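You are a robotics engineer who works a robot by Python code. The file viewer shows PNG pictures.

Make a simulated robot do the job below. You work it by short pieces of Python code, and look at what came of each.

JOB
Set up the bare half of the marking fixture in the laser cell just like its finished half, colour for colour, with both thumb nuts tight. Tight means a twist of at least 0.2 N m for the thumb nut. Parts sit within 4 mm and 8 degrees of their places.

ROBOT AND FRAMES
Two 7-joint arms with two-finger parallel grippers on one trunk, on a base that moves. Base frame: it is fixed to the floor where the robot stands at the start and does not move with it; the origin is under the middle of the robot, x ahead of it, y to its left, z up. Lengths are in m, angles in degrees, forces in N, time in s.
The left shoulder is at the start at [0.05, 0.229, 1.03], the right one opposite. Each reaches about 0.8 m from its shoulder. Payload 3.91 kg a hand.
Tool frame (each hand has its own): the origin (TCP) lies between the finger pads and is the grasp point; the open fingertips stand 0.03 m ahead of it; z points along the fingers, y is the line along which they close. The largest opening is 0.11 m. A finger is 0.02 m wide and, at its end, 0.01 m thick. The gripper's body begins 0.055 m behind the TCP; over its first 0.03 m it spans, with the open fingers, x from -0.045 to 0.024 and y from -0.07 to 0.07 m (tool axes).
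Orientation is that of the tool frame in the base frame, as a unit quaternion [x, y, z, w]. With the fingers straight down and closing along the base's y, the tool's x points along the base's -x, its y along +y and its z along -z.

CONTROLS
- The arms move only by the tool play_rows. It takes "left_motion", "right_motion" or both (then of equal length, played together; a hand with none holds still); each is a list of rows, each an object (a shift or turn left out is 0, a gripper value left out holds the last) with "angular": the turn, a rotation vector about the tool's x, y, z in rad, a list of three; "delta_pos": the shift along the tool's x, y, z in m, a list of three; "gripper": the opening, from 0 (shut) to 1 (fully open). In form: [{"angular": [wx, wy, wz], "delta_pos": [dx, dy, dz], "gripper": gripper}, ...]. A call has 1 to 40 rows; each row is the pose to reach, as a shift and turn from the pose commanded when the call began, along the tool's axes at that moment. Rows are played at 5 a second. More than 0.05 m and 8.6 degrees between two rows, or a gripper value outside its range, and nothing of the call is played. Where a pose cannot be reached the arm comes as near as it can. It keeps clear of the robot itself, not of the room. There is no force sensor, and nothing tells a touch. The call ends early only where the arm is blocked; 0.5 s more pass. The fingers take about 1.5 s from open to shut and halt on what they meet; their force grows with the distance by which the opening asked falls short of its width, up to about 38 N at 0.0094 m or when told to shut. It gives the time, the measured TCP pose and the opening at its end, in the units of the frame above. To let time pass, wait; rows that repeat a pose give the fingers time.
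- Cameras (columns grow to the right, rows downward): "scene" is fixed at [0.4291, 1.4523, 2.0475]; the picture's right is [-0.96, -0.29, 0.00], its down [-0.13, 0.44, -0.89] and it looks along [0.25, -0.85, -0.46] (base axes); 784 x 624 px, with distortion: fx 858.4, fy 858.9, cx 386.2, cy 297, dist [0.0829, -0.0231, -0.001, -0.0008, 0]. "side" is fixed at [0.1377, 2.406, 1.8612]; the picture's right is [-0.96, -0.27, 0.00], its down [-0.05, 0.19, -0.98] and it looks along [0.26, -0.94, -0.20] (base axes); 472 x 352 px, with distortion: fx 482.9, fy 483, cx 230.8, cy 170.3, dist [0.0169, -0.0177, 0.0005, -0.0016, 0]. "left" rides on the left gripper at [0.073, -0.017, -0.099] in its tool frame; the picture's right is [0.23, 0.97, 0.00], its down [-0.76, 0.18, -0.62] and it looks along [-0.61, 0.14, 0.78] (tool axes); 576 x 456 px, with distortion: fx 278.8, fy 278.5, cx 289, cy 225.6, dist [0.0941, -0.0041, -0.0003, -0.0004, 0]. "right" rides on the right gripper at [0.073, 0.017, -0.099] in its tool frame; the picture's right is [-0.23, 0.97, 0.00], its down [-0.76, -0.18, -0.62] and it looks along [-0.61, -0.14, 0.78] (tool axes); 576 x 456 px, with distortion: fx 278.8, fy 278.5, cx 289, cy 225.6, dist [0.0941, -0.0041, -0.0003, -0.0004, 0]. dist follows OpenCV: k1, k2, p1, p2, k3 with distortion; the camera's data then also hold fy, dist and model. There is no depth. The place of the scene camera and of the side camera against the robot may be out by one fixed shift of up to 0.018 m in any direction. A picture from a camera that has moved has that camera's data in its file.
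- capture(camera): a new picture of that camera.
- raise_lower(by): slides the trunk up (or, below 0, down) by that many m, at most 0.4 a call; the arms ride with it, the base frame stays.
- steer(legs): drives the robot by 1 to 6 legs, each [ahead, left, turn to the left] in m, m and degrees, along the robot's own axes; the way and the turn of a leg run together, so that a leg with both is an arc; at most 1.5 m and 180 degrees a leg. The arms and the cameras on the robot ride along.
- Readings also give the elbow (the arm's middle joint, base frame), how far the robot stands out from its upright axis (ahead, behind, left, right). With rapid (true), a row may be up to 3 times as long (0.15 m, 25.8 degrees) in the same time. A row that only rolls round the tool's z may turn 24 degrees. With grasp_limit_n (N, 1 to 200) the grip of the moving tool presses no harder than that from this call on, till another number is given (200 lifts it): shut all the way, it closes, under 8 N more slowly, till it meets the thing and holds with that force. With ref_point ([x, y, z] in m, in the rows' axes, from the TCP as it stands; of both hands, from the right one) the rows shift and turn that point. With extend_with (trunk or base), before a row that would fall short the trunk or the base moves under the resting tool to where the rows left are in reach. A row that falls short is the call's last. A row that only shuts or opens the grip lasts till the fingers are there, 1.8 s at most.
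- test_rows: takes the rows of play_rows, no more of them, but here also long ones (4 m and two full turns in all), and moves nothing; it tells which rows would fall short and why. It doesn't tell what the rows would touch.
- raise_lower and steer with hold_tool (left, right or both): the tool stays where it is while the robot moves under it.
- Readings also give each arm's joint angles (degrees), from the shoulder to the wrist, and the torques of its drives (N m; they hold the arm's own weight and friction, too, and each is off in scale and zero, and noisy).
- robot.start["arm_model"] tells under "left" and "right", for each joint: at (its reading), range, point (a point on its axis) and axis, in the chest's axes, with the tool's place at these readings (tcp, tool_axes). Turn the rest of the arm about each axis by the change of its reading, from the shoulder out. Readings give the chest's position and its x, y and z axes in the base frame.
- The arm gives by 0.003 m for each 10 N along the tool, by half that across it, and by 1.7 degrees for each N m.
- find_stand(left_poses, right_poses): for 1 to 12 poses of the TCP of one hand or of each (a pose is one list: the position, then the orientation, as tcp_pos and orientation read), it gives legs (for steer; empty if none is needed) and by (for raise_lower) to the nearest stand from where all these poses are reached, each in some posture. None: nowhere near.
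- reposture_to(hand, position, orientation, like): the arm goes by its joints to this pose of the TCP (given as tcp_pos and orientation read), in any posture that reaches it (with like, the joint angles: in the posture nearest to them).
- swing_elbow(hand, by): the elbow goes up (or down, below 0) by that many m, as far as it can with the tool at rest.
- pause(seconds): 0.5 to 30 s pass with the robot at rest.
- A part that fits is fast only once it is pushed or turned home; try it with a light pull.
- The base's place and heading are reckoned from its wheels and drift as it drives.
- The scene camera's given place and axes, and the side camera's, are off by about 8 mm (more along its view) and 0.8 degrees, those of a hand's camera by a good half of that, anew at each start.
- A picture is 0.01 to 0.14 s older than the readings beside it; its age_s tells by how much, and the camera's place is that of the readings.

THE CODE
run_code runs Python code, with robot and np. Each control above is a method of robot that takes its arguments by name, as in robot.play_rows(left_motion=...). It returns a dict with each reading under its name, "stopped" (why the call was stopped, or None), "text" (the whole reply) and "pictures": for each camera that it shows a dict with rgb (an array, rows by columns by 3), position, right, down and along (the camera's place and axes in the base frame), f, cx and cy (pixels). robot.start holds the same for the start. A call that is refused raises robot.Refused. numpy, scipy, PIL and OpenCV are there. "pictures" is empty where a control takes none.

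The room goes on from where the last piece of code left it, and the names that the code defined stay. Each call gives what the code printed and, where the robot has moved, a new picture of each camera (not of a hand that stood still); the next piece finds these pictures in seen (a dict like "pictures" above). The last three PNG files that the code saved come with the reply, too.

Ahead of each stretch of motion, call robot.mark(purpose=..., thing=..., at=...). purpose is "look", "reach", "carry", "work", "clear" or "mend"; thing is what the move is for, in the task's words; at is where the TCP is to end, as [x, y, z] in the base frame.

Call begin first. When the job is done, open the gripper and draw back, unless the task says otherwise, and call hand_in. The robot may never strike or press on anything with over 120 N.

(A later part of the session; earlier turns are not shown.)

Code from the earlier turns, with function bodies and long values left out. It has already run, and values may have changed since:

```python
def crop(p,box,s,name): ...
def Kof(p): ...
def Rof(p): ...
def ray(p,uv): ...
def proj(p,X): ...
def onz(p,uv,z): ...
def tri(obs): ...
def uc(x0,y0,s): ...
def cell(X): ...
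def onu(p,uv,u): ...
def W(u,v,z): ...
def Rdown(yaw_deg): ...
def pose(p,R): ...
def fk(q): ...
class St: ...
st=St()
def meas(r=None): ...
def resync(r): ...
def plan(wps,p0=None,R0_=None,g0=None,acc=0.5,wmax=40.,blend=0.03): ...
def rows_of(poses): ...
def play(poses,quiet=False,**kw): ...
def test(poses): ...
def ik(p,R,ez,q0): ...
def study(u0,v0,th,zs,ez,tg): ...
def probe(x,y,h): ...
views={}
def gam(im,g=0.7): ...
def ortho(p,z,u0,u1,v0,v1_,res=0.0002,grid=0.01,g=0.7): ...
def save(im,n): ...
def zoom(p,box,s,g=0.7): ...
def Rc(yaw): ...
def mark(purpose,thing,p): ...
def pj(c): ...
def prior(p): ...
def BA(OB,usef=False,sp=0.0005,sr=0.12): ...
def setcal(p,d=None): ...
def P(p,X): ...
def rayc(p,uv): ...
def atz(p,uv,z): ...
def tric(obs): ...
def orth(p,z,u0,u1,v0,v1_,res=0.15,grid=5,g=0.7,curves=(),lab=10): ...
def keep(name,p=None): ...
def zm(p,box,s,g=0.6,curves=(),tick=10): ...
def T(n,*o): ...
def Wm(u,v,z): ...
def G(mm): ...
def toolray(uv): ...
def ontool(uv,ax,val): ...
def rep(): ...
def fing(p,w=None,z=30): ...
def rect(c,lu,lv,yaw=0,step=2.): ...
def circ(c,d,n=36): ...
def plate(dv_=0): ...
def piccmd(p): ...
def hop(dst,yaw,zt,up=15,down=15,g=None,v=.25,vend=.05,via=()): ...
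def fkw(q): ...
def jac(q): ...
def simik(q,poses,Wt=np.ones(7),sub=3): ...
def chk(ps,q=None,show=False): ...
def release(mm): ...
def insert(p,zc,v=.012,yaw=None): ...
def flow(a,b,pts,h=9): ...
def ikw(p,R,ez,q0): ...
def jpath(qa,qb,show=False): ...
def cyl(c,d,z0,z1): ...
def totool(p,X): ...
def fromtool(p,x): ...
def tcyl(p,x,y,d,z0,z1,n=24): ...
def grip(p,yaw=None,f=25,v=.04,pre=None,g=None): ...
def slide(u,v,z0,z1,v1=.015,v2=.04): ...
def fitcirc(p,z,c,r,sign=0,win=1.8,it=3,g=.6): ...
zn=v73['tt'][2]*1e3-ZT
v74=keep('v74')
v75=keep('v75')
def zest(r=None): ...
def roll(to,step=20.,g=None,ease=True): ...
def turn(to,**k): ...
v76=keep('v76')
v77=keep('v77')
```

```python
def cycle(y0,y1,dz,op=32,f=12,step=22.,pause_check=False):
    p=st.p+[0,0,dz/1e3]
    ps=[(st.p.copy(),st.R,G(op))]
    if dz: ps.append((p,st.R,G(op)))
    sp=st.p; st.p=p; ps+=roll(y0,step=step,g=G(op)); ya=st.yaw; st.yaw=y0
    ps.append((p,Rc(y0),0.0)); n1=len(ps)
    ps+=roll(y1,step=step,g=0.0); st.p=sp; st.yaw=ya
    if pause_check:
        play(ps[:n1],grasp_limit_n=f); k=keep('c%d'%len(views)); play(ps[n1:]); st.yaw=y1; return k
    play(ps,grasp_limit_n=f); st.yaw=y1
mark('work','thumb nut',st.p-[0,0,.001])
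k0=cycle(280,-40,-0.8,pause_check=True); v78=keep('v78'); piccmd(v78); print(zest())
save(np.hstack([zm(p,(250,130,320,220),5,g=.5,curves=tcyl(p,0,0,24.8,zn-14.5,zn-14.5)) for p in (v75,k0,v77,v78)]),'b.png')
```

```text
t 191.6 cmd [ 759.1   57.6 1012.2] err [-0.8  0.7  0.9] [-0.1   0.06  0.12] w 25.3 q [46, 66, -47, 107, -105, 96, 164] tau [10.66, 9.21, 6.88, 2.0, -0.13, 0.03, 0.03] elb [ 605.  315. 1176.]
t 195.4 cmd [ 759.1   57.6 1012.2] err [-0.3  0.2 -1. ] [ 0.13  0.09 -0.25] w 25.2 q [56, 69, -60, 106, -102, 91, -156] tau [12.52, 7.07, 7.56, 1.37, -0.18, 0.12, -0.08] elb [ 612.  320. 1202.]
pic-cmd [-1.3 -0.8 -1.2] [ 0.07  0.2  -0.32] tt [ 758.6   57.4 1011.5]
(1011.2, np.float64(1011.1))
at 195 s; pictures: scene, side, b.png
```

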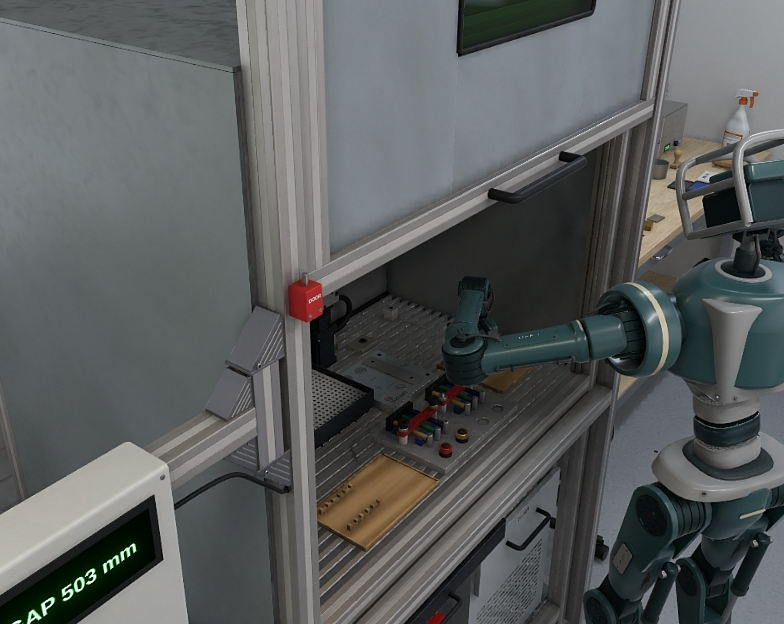

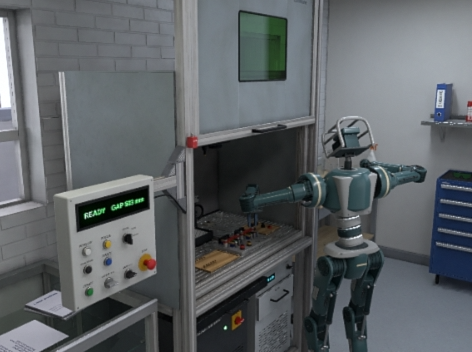

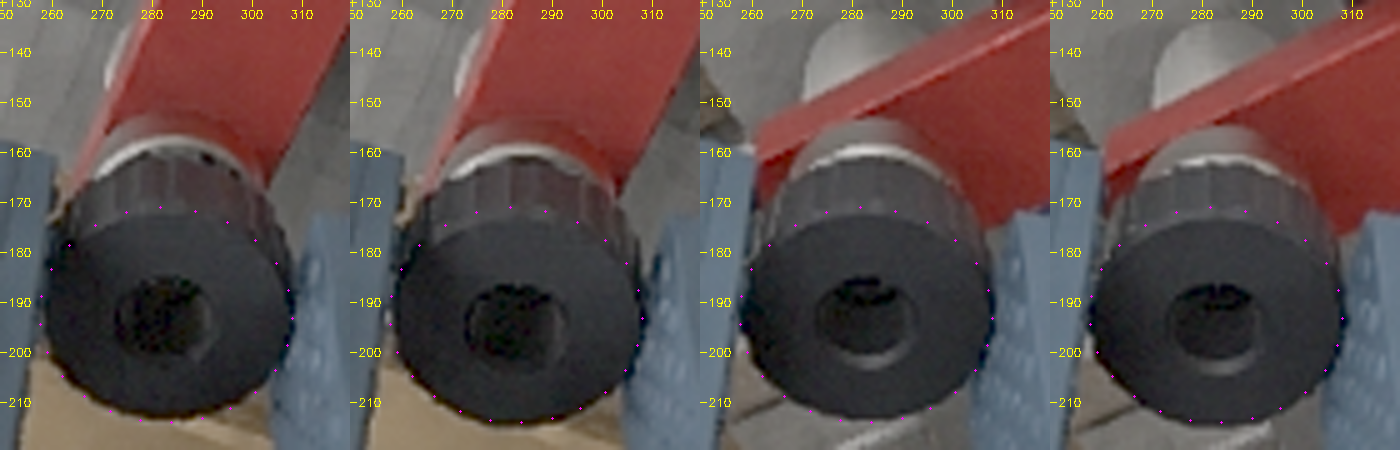

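```python
mark('work','thumb nut',st.p-[0,0,.0014])
cycle(280,-40,-1.4); v79=keep('v79'); piccmd(v79); print(zest())
save(np.hstack([zm(p,(250,130,320,220),6,g=.5,curves=tcyl(p,0,0,24.8,zn-14.5,zn-14.5)) for p in (v77,v78,v79)]),'b.png')
```

```text
t 204.3 cmd [ 759.1   57.6 1010.8] err [0.3 0.3 0. ] [-0.02 -0.11 -0.1 ] w 25.2 q [57, 69, -61, 107, -102, 90, -155] tau [12.99, 6.67, 7.8, 1.72, -0.11, 0.0, -0.01] elb [ 608.  323. 1200.]
pic-cmd [-0.6  0.4 -0.5] [-0.06 -0.04 -0.18] tt [ 759.    57.9 1010.6]
(1010.8, np.float64(1009.6))
at 204 s; pictures: scene, side, b.png
```

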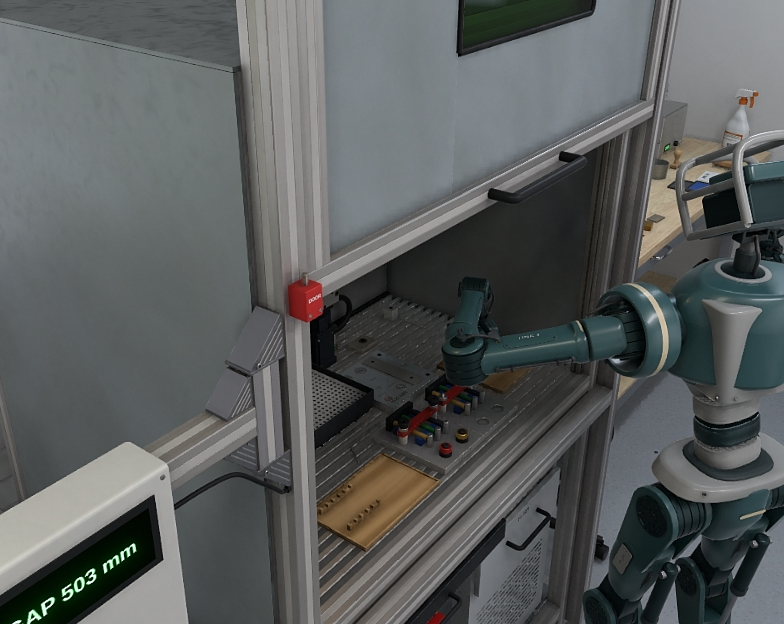

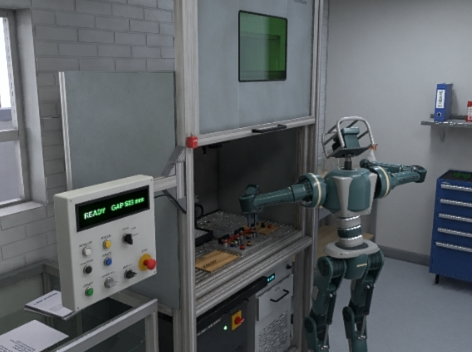

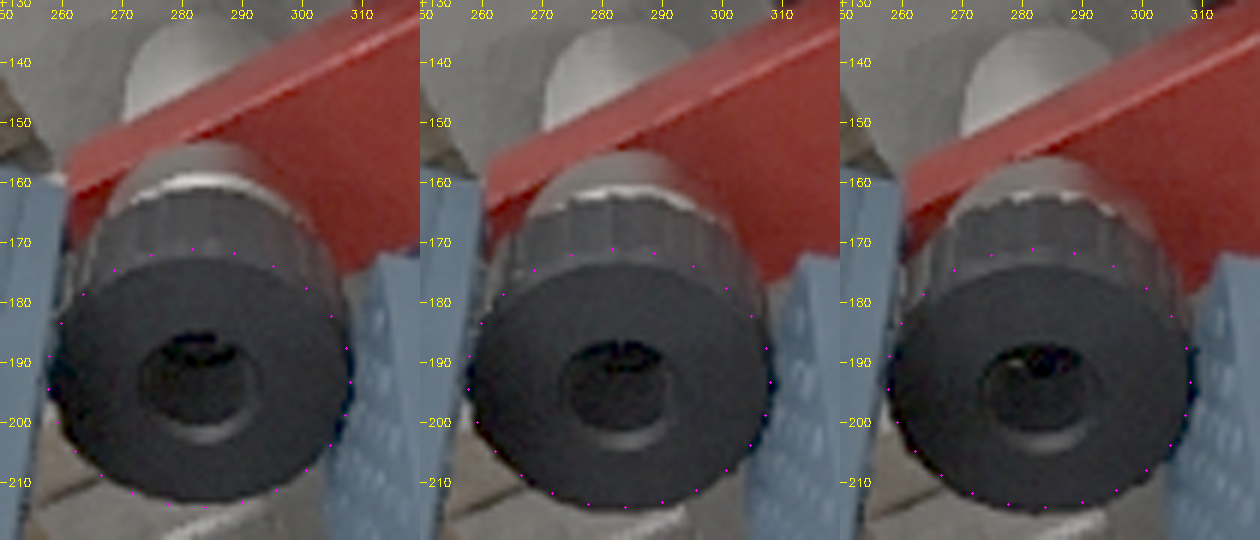

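```python
T7=np.array([r['left_joint torques'][6] for p,R,r in st.log]); print('tau7 baseline',T7.mean().round(3),T7.std().round(3))
def t7(): return st.last['left_joint torques'][6]
def yerr(): return np.degrees((meas()[1]*st.R.inv()).as_rotvec()[2])
mark('work','thumb nut',st.p-[0,0,.001])
cycle(280,180,-0.8); ks=[keep('c%d'%len(views))]
for y in (110,35,-40):
    if t7()<-0.22: break
    turn(y); ks.append(keep('c%d'%len(views)))
print(st.yaw,zest())
save(np.hstack([zm(p,(250,140,320,220),6,g=.5,curves=tcyl(p,0,0,24.8,zn-14.5,zn-14.5)) for p in ks]),'b.png')
```

```text
tau7 baseline -0.053 0.057
t 211.6 cmd [ 759.1   57.6 1010. ] err [0.1 0.3 0.3] [ 0.2   0.15 -0.26] w 25.1 q [50, 67, -52, 106, -104, 94, 64] tau [13.38, 7.01, 8.41, 1.31, -0.23, -0.42, -0.13] elb [ 613.  318. 1186.]
t 213.1 cmd [ 759.1   57.6 1010. ] err [ 0.3 -0.5 -0.7] [ 0.25  0.26 -0.3 ] w 25.1 q [52, 68, -56, 106, -103, 92, -6] tau [13.25, 7.21, 7.87, 1.42, -0.31, -0.09, -0.1] elb [ 611.  320. 1192.]
t 214.6 cmd [ 759.1   57.6 1010. ] err [ 0.4 -0.6 -0.9] [0.26 0.01 0.19] w 25.1 q [54, 69, -58, 106, -102, 92, -80] tau [13.23, 7.39, 7.92, 1.14, -0.26, 0.09, -0.18] elb [ 611.  319. 1197.]
t 216.1 cmd [ 759.1   57.6 1010. ] err [ 0.4 -0.6 -1.1] [-0.11  0.02  0.  ] w 25.1 q [56, 69, -60, 106, -102, 91, -156] tau [13.19, 7.29, 7.73, 1.3, 0.01, 0.13, -0.12] elb [ 615.  320. 1200.]
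-40 (1008.9, np.float64(1007.6))
at 216 s; pictures: scene, side, b.png
```

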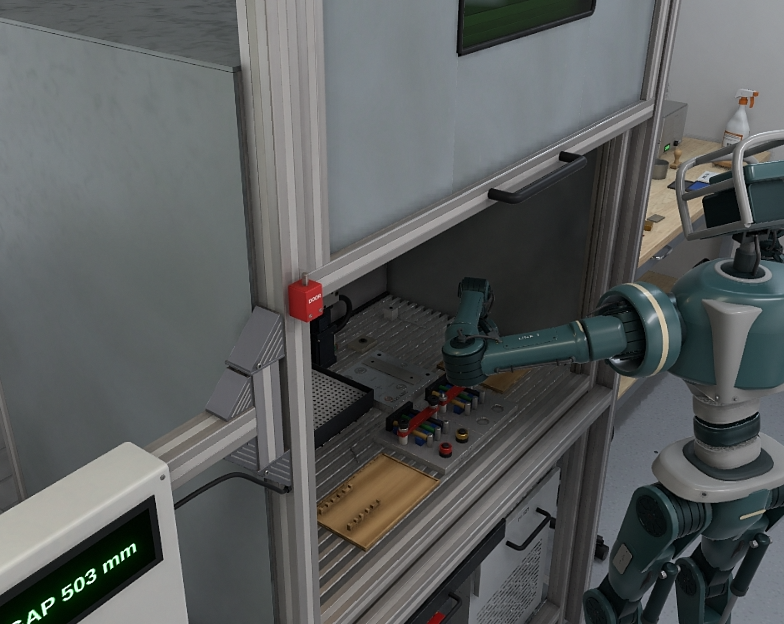

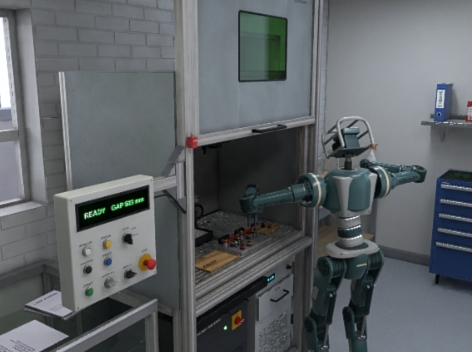

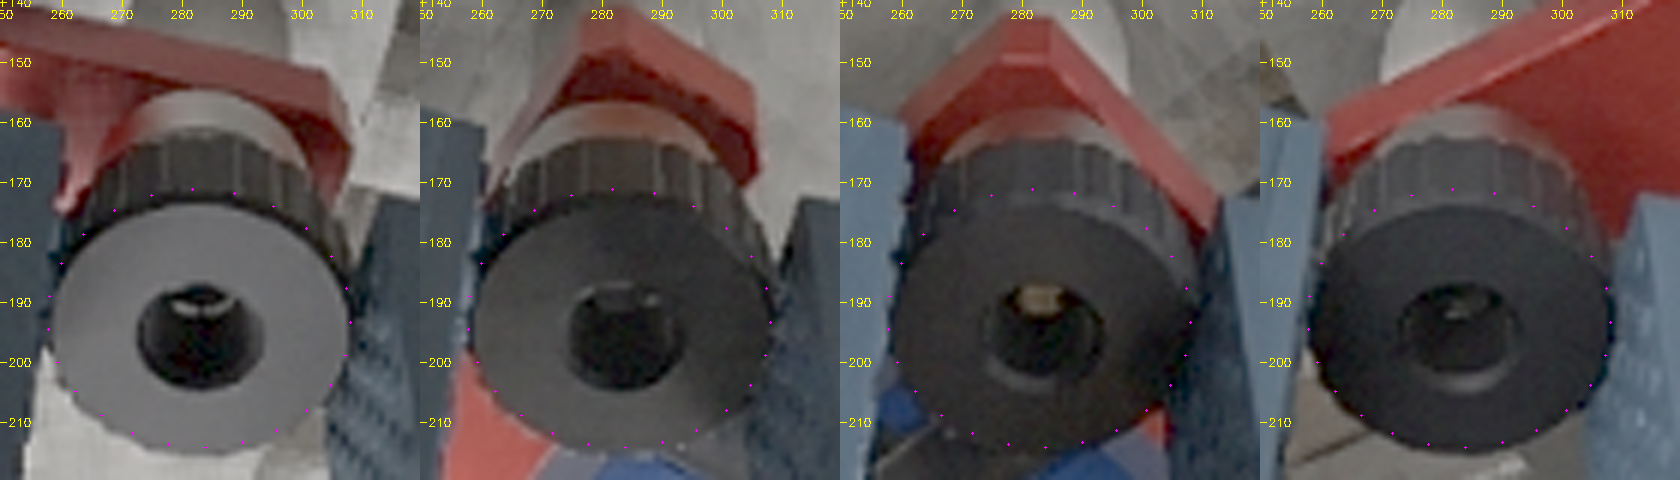

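```python
import inspect
print(cell(st.p) if hasattr(st,'p') else None, st.g, st.yaw)
print(st.last['text'][:3000])
```

```text
[0.7591 0.0576 1.01  ] 0.0 -40
t: 216.1
left_tcp_pos: [0.7301, -0.2168, 1.0089]
left_orientation: [0.506, 0.862, -0.001, 0.0]
left_width: 0.0251
left_joint angles: [55.8, 69.1, -60.4, 106.5, -101.8, 90.6, -155.6]
left_joint torques: [13.19, 7.29, 7.73, 1.3, 0.01, 0.13, -0.12]
left_elbow: [0.6884, 0.0808, 1.1997]
right_tcp_pos: [0.1135, -0.5195, 1.1308]
right_orientation: [0.433, 0.901, 0.001, 0.0]
right_width: 0.11
right_joint angles: [130.3, 88.0, -116.3, 141.1, -78.2, 97.6, -126.3]
right_joint torques: [4.99, -5.23, 4.05, -1.18, 0.03, 0.08, -0.04]
right_elbow: [-0.1843, -0.5165, 1.2771]
left joints allow a turn about the tool's z of: [10.0, -330.0]
trunk travel left (down, up): [-0.483, 0.02]
robot x, y, heading: [0.1822, -0.1156, -51.1]
stands out: [0.467, 0.295, 0.58, 0.601]
chest position: [0.1868, -0.1156, 1.2625]
chest axes: [[0.627, -0.779, -0.0002], [0.779, 0.627, -0.0001], [0.0002, 0.0, 1.0]]
at 216 s; pictures: none, as the robot has not moved
```

```python
k=keep('rn_a')
print([n for n in views][-12:])
from PIL import Image
Image.fromarray(k['rgb']).resize((1152,912),Image.LANCZOS).save('a.png')
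for (p,R,r) in st.log[-10:]:
    print(np.round(cell(p)*1e3,1), r['t'], r['left_joint angles'][6], r['left_joint torques'], r['left_width'], r['left_tcp_pos'][2])
```

```text
['v74', 'v75', 'v76', 'v77', 'c78', 'v78', 'v79', 'c81', 'c82', 'c83', 'c84', 'rn_a']
[ 759.1   57.6 1013. ] 181.7 163.4 [9.81, 6.21, 5.37, 1.34, -0.25, -0.61, -0.03] 0.0253 1.0156
[ 759.1   57.6 1013. ] 184.1 4.3 [11.05, 5.72, 6.17, 1.74, -0.13, -0.65, -0.14] 0.0253 1.0151
[ 759.1   57.6 1013. ] 186.4 -155.7 [9.98, 6.12, 5.42, 1.4, 0.18, 0.29, -0.15] 0.0253 1.0146
[ 759.1   57.6 1012.2] 191.6 163.5 [10.66, 9.21, 6.88, 2.0, -0.13, 0.03, 0.03] 0.0253 1.0131
[ 759.1   57.6 1012.2] 195.4 -155.6 [12.52, 7.07, 7.56, 1.37, -0.18, 0.12, -0.08] 0.0252 1.0112
[ 759.1   57.6 1010.8] 204.3 -155.3 [12.99, 6.67, 7.8, 1.72, -0.11, 0.0, -0.01] 0.0252 1.0108
[ 759.1   57.6 1010. ] 211.6 63.6 [13.38, 7.01, 8.41, 1.31, -0.23, -0.42, -0.13] 0.0251 1.0103
[ 759.1   57.6 1010. ] 213.1 -5.9 [13.25, 7.21, 7.87, 1.42, -0.31, -0.09, -0.1] 0.0251 1.0093
[ 759.1   57.6 1010. ] 214.6 -80.4 [13.23, 7.39, 7.92, 1.14, -0.26, 0.09, -0.18] 0.0251 1.0091
[ 759.1   57.6 1010. ] 216.1 -155.6 [13.19, 7.29, 7.73, 1.3, 0.01, 0.13, -0.12] 0.0251 1.0089
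at 216 s; pictures: a.png
```

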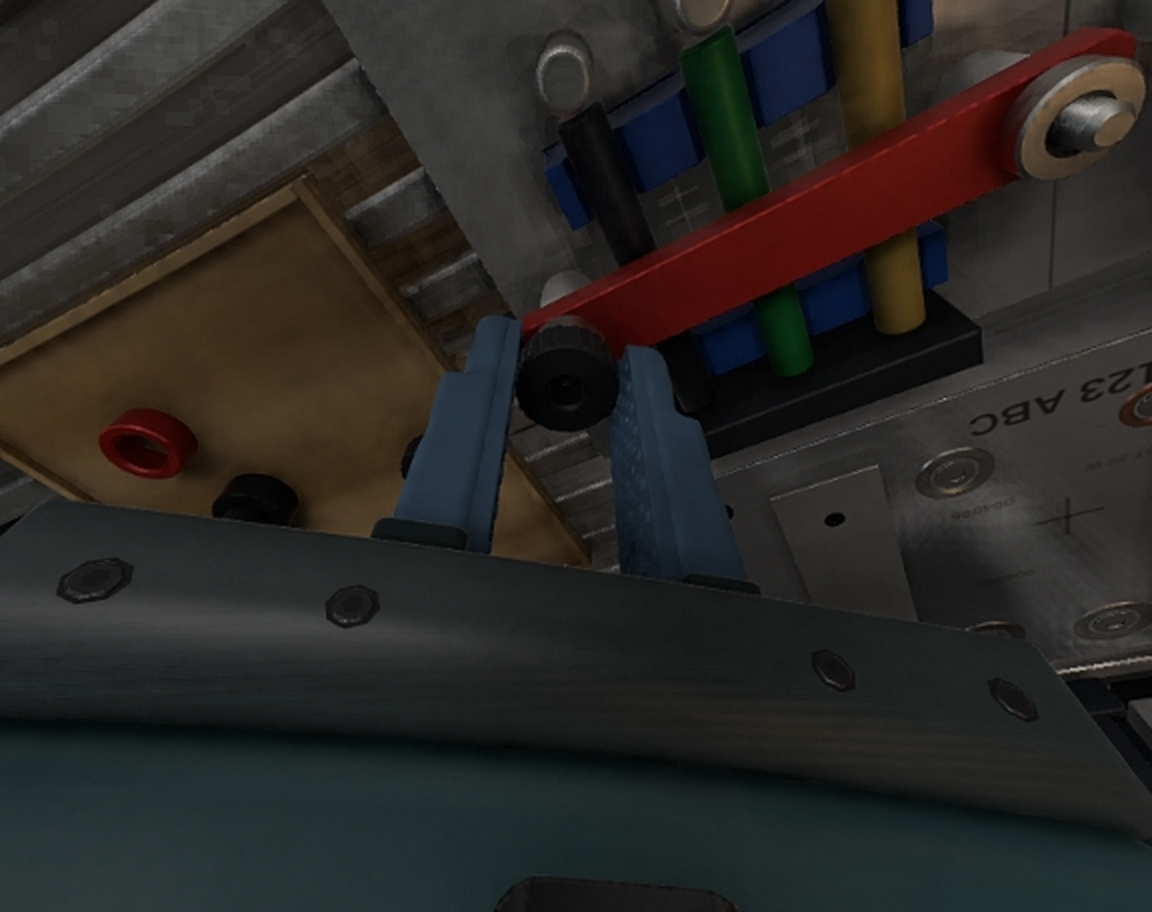

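```python
ims=[]
for n in ['v79','c81','c82','c83','c84','rn_a']:
    v=views[n]; print(n, v['q'][6], v['w'], round(v['meas'][0][2]*1e3,1))
    ims.append(zm(v,(250,145,320,225),6,g=0.4))
save(np.vstack([np.hstack(ims[:3]),np.hstack(ims[3:])]),'a.png')
```

```text
v79 -155.3 0.0252 1010.8
c81 63.6 0.0251 1010.3
c82 -5.9 0.0251 1009.3
c83 -80.4 0.0251 1009.1
c84 -155.6 0.0251 1008.9
rn_a -155.6 0.0251 1008.9
at 216 s; pictures: a.png
```

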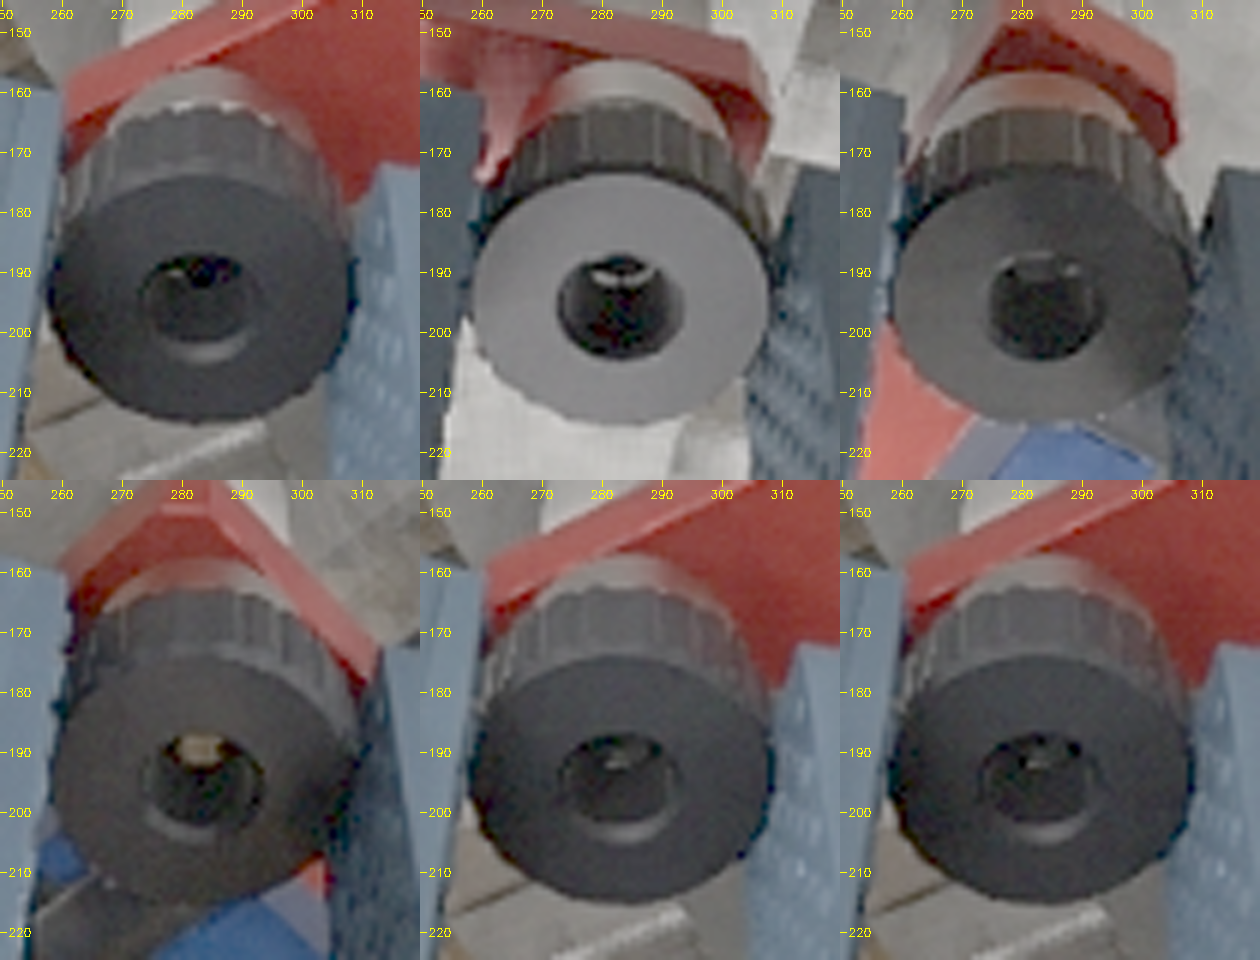

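```python
mark('work','right thumb nut',st.p)
p=st.p+[0,0,-0.8e-3]
ps=[(st.p.copy(),st.R,G(32))]
st.p=p; ps+=roll(160,step=22,g=G(32)); st.yaw=160
ps.append((p,Rc(160),0.0))
play(ps,grasp_limit_n=25)
keep('t0'); print(t7(),yerr(),zest())
names=['t0']
for y in [110,60,10,-40]:
    turn(y,step=17); n='t%d'%y; keep(n); names.append(n)
    print(y,t7(),round(yerr(),2),zest())
    if t7()<-0.3: break
ims=[zm(views[n],(250,145,320,225),6,g=0.4) for n in names]
while len(ims)<6: ims.append(ims[0]*0)
save(np.vstack([np.hstack(ims[:3]),np.hstack(ims[3:])]),'a.png')
```

```text
t 220.1 cmd [ 759.1   57.6 1009.2] err [-0.4 -0.7  0.7] [-0.23  0.23 -0.03] w 24.4 q [51, 68, -53, 106, -103, 94, 44] tau [10.71, 8.09, 6.53, 1.36, 0.15, -0.2, -0.11] elb [ 609.  319. 1188.]
-0.11 -0.027234223285877955 (1009.9, np.float64(1008.8))
t 221.5 cmd [ 759.1   57.6 1009.2] err [-0.6 -1.   0.5] [-0.01  0.26  0.02] w 24.3 q [53, 68, -57, 106, -102, 92, -6] tau [11.47, 8.83, 6.83, 1.02, -0.72, 0.26, -0.08] elb [ 614.  319. 1193.]
110 -0.08 0.02 (1009.7, np.float64(1008.9))
t 222.8 cmd [ 759.1   57.6 1009.2] err [-0.8 -0.9  0.4] [ 0.01  0.16 -0.38] w 24.3 q [54, 69, -58, 106, -102, 92, -56] tau [12.34, 7.54, 7.36, 1.13, -0.73, -0.35, -0.13] elb [ 613.  319. 1196.]
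60 -0.13 -0.38 (1009.6, np.float64(1009.0))
t 224.1 cmd [ 759.1   57.6 1009.2] err [-0.6 -0.1 -0.1] [0.05 0.25 0.16] w 24.3 q [56, 69, -60, 106, -102, 91, -106] tau [12.2, 7.64, 7.46, 0.82, -0.57, -0.54, -0.16] elb [ 615.  319. 1197.]
10 -0.16 0.16 (1009.1, np.float64(1008.7))
t 225.4 cmd [ 759.1   57.6 1009.2] err [-0.3  0.1 -0.3] [0.17 0.32 0.42] w 24.4 q [56, 69, -61, 106, -101, 91, -155] tau [13.65, 5.66, 8.31, 1.76, -0.16, -0.54, -0.36] elb [ 614.  319. 1200.]
-40 -0.36 0.42 (1008.9, np.float64(1008.5))
at 225 s; pictures: scene, side, a.png
```

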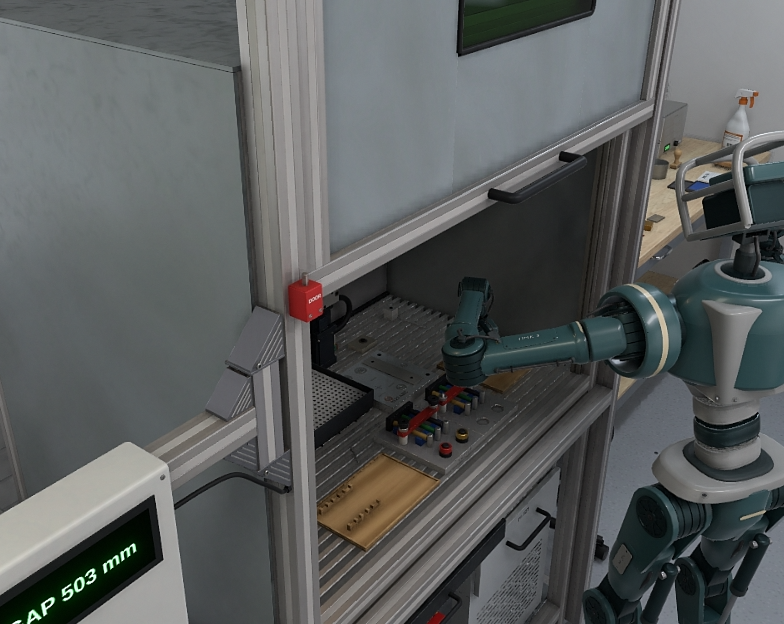

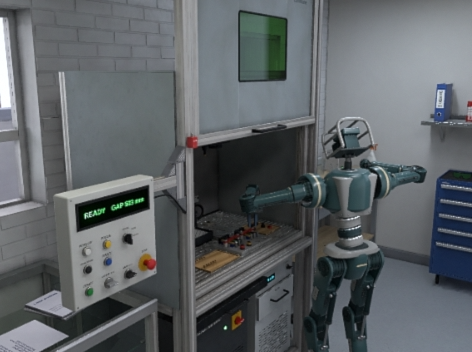

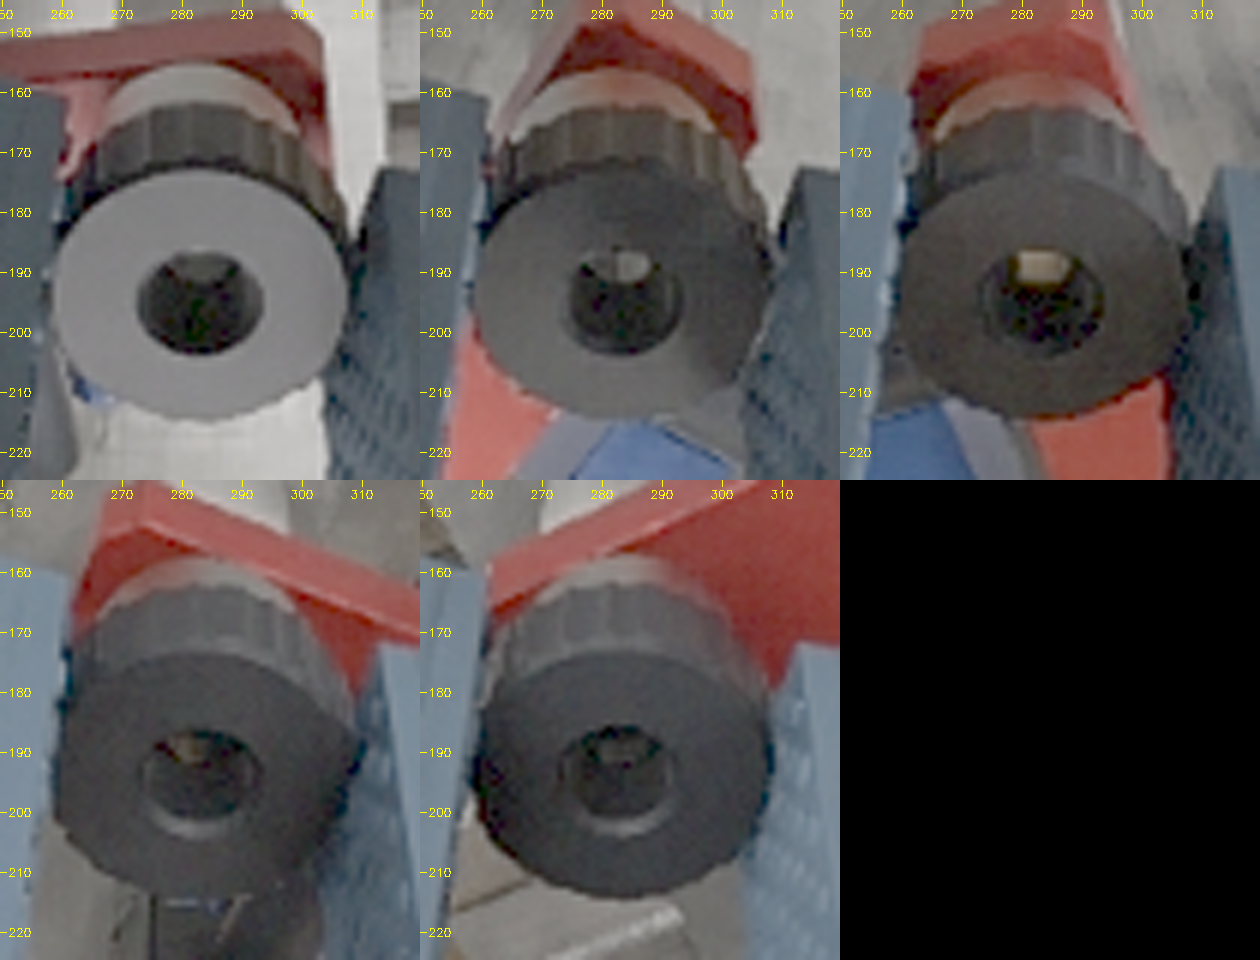

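```python
turn(-47,step=4); keep('t-47'); print(t7(),round(yerr(),2),zest())
ims=[zm(views[n],(250,145,320,225),6,g=0.4) for n in ['t10','t-40','t-47']]
save(np.hstack(ims),'a.png')
c=robot.capture(camera='left'); print(c['text'][:600])
```

```text
t 226.5 cmd [ 759.1   57.6 1009.2] err [ 0.3 -0.9  0.7] [-0.09  0.14  0.26] w 24.4 q [57, 69, -61, 106, -102, 91, -162] tau [11.46, 8.25, 7.64, 2.0, 0.06, 0.55, -0.17] elb [ 614.  319. 1200.]
-0.17 0.26 (1009.9, np.float64(1008.0))
taken
at 227 s; pictures: scene, left, side, a.png
```

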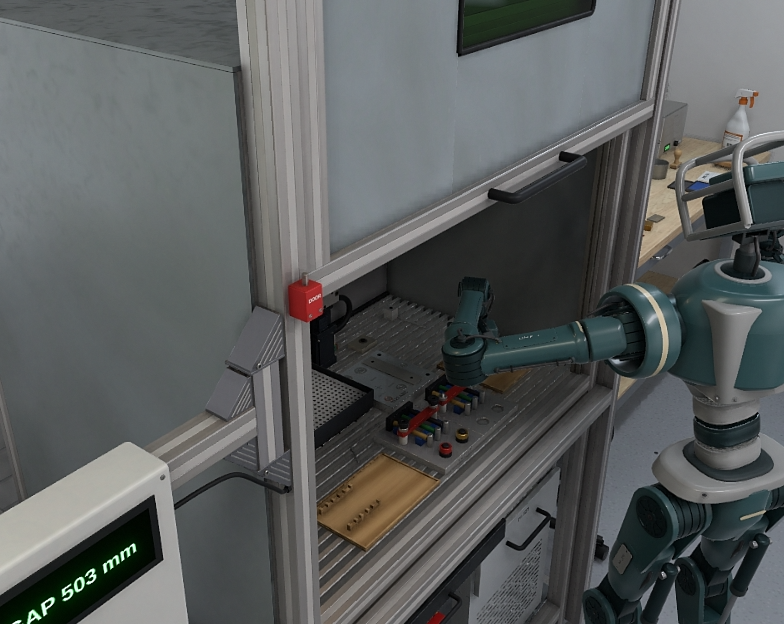

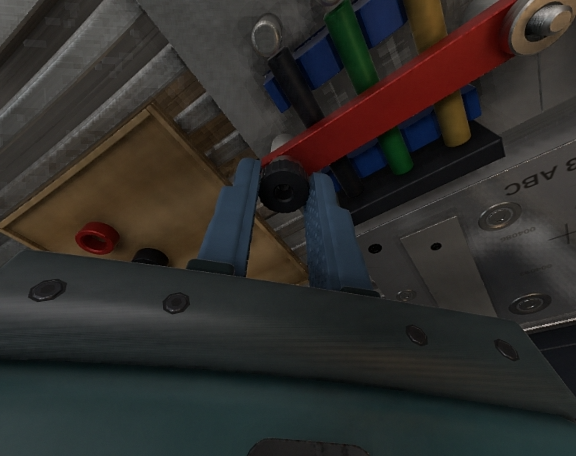

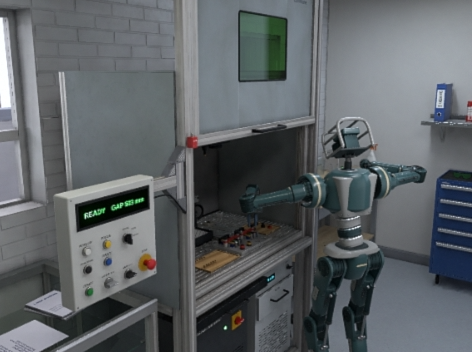

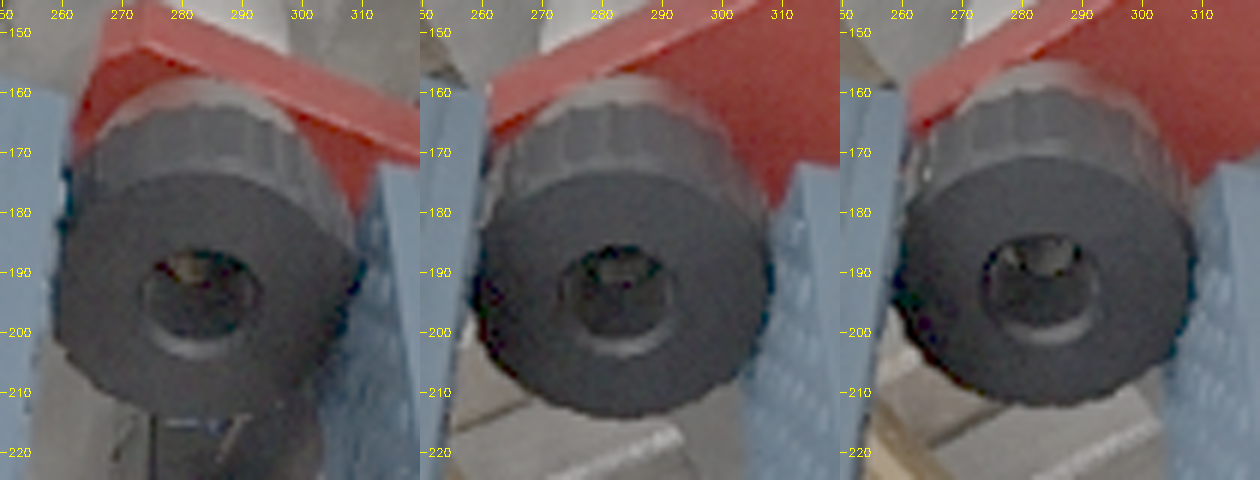

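```python
mark('work','right thumb nut',st.p)
p=st.p.copy()
ps=[(p,st.R,G(30))]
ps+=roll(0,step=22,g=G(30)); st.yaw=0
ps.append((p,Rc(0),0.0))
play(ps,grasp_limit_n=200)
keep('u0'); print(t7(),yerr(),zest())
names=['u0']
for y in [-6,-12]:
    turn(y,step=3.1); n='u%d'%y; keep(n); names.append(n)
    print(y,t7(),round(yerr(),2),zest())
    if t7()<-0.5: break
ims=[zm(views[n],(250,145,320,225),6,g=0.4) for n in names]
save(np.hstack(ims),'a.png')
```

```text
t 229.5 cmd [ 759.1   57.6 1009.2] err [0.3 1.  2.1] [0.  0.  0.1] w 24.5 q [55, 69, -60, 106, -102, 91, -115] tau [9.25, 6.84, 5.78, 1.04, -0.14, -0.21, -0.15] elb [ 615.  320. 1204.]
-0.15 0.09735479309901919 (1011.3, np.float64(1009.1))
t 230.2 cmd [ 759.1   57.6 1009.2] err [0.3 1.  2.1] [ 0.01 -0.11  0.59] w 24.5 q [56, 69, -60, 106, -102, 91, -121] tau [10.23, 6.9, 5.98, 1.79, -0.03, 0.12, -0.48] elb [ 615.  320. 1204.]
-6 -0.48 0.59 (1011.3, np.float64(1009.1))
t 230.8 cmd [ 759.1   57.6 1009.2] err [0.3 1.  2.1] [0.   0.   0.78] w 24.5 q [56, 69, -60, 106, -102, 91, -127] tau [10.15, 6.87, 5.55, 2.01, -0.03, 0.11, -0.51] elb [ 615.  320. 1204.]
-12 -0.51 0.78 (1011.3, np.float64(1008.6))
at 231 s; pictures: scene, left, side, a.png
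```

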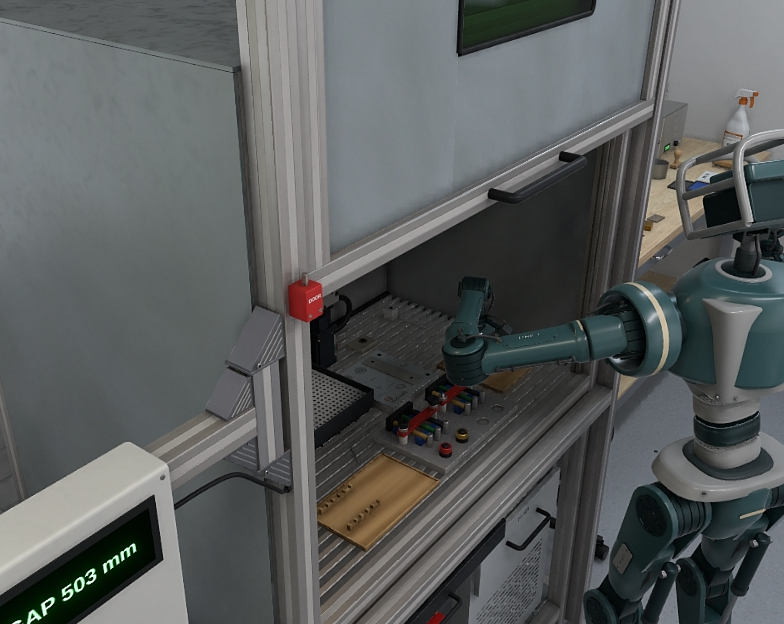

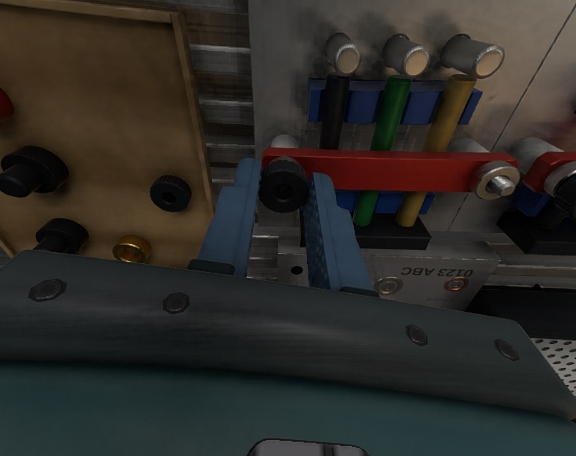

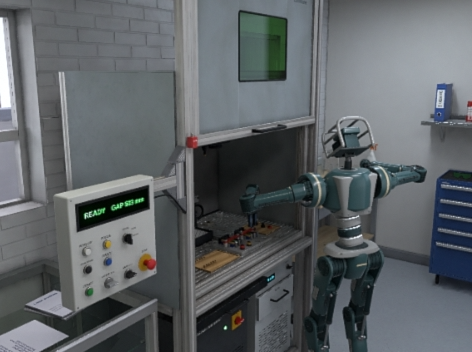

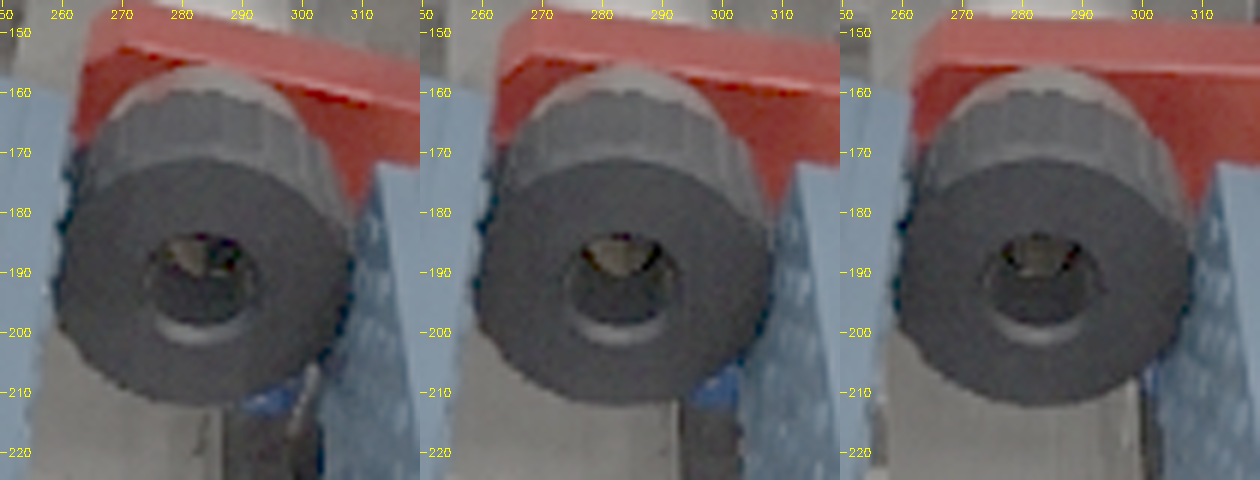

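```python
k=views['u-12']
im=orth(k,938.8,740,880,-130,40,res=0.2,g=0.5,curves=[circ(797.6,-22.1,938.8,12.65)])
save(im,'a.png')
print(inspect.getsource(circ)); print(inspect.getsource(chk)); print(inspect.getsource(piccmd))
print(fitcirc(k,938.8,(797.6,-22.1),12.3))
```

```text
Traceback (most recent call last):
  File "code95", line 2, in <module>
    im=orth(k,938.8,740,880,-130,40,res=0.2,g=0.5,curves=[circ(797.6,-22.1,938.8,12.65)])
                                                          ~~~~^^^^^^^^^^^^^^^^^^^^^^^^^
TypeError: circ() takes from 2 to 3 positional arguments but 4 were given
at 231 s; pictures: none, as the robot has not moved
```

```python
im=orth(k,938.8,740,880,-130,40,res=0.2,g=0.5)
save(im,'a.png')
print(fitcirc(k,938.8,(797.6,-22.1),12.3))
```

```text
(array([796.8792, -21.676 ]), np.float64(12.773412437984879), np.int64(41))
at 231 s; pictures: a.png
```

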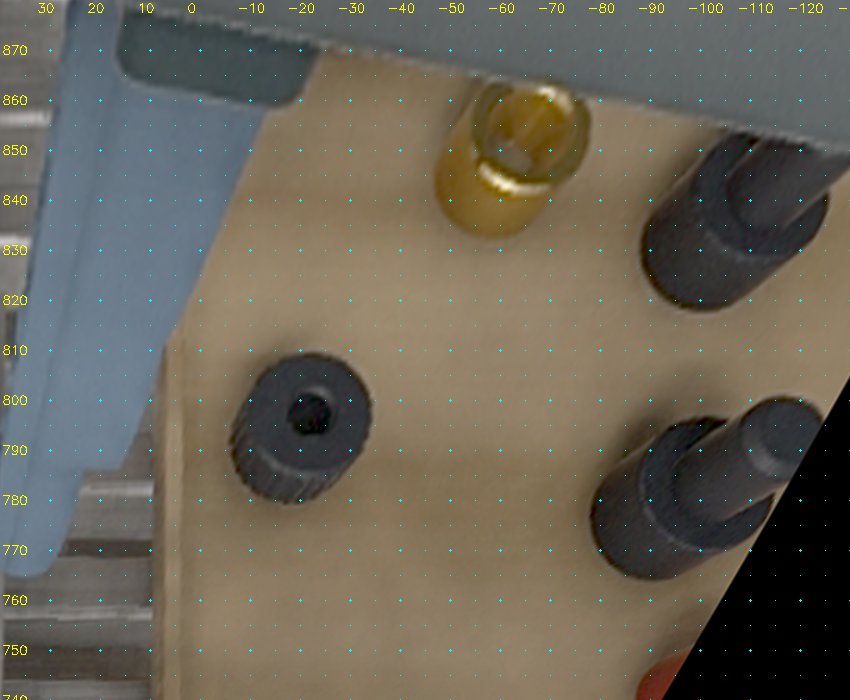

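```python
ps0=[(st.p.copy(),st.R,G(34))]
mark('clear','right thumb nut',st.p+[0,0,.018])
play(ps0,grasp_limit_n=25,quiet=True)
dst=(797.4,-22.0,979)
w=[dict(p=Wm(759.1,57.6,1027),v=.08,b=0.004),
   dict(p=Wm(775,25,1034),R=Rc(35),v=.2,b=.02),
   dict(p=Wm(797.4,-22,1005),R=Rc(86),v=.2,b=.02),
   dict(p=Wm(*dst),R=Rc(90),v=.08)]
ps=plan(w,wmax=60); chk(ps)
mark('reach','left thumb nut',Wm(797.4,-22,958.8))
play(ps); st.yaw=90
k=keep('ln0'); piccmd(k)
print(fitcirc(k,938.8,(797.6,-22.1),12.3), fitcirc(k,938.8,(797.6,-22.1),4.5))
im=orth(k,938.8,760,835,-60,15,res=0.1,g=0.5,curves=[circ((797.6,-22.1,938.8),25.3)])
save(im,'a.png')
```

```text
rows 12 end q [  56.   50.  -58.   90. -111.   95.  -27.] margin [111.  73.  87.  37.  53.  17.  44.] elbow z 1152.0 1200.0 max dq 12.0
Traceback (most recent call last):
  File "code97", line 11, in <module>
    play(ps); st.yaw=90
    ~~~~^^^^
  File "code6", line 41, in play
    r=robot.play_rows(left_motion=rows_of(ch),**kw); st.last=r
Refused: row 3 steps farther than a row can; nothing moved
at 231 s; pictures: scene, left, side
```

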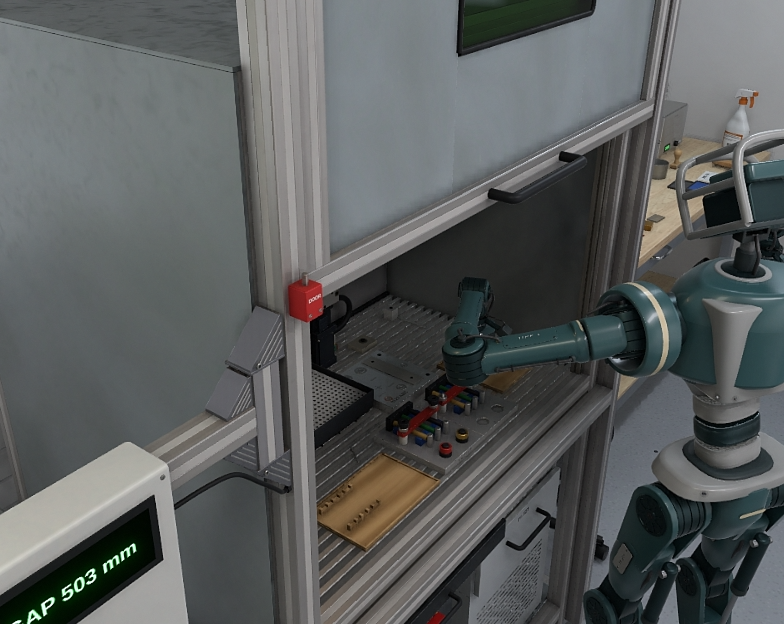

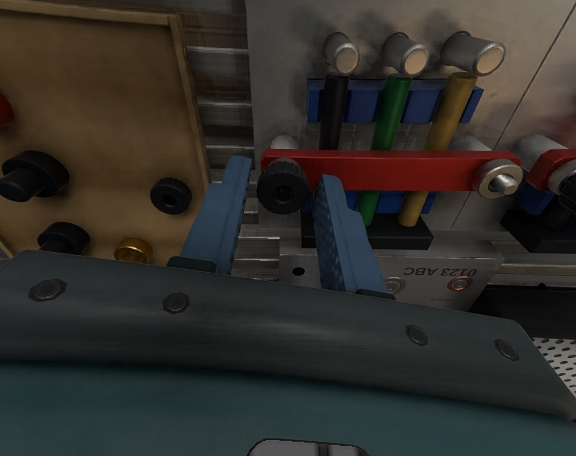

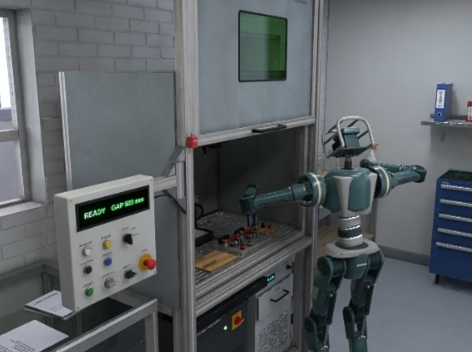

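```python
ps=plan(w); chk(ps)
mark('reach','left thumb nut',Wm(797.4,-22,958.8))
play(ps); st.yaw=90
k=keep('ln0'); piccmd(k)
print(fitcirc(k,938.8,(797.6,-22.1),12.3), fitcirc(k,938.8,(797.6,-22.1),4.5))
im=orth(k,938.8,760,835,-60,15,res=0.1,g=0.5,curves=[circ((797.6,-22.1,938.8),25.3)])
save(im,'a.png')
```

```text
rows 16 end q [  56.   50.  -58.   90. -111.   95.  -27.] margin [111.  73.  87.  37.  53.  17.  44.] elbow z 1152.0 1201.0 max dq 8.0
t 234.9 cmd [797.4 -22.  979. ] err [-0.7 -1.2  0.2] [-0.03  0.16 -0.11] w 34.3 q [56, 50, -58, 90, -111, 94, -27] tau [14.07, 5.69, 6.6, 2.52, 0.01, 0.01, -0.13] elb [ 645.  235. 1155.]
pic-cmd [ 0.3 -0.2  0.1] [ 0.02  0.13 -0.18] tt [797.3 -22.5 979.1]
(array([798.1388, -22.5096]), np.float64(12.515954235498237), np.int64(42)) (array([797.4755, -22.0195]), np.float64(4.826384324125983), np.int64(50))
at 235 s; pictures: scene, left, side, a.png
```

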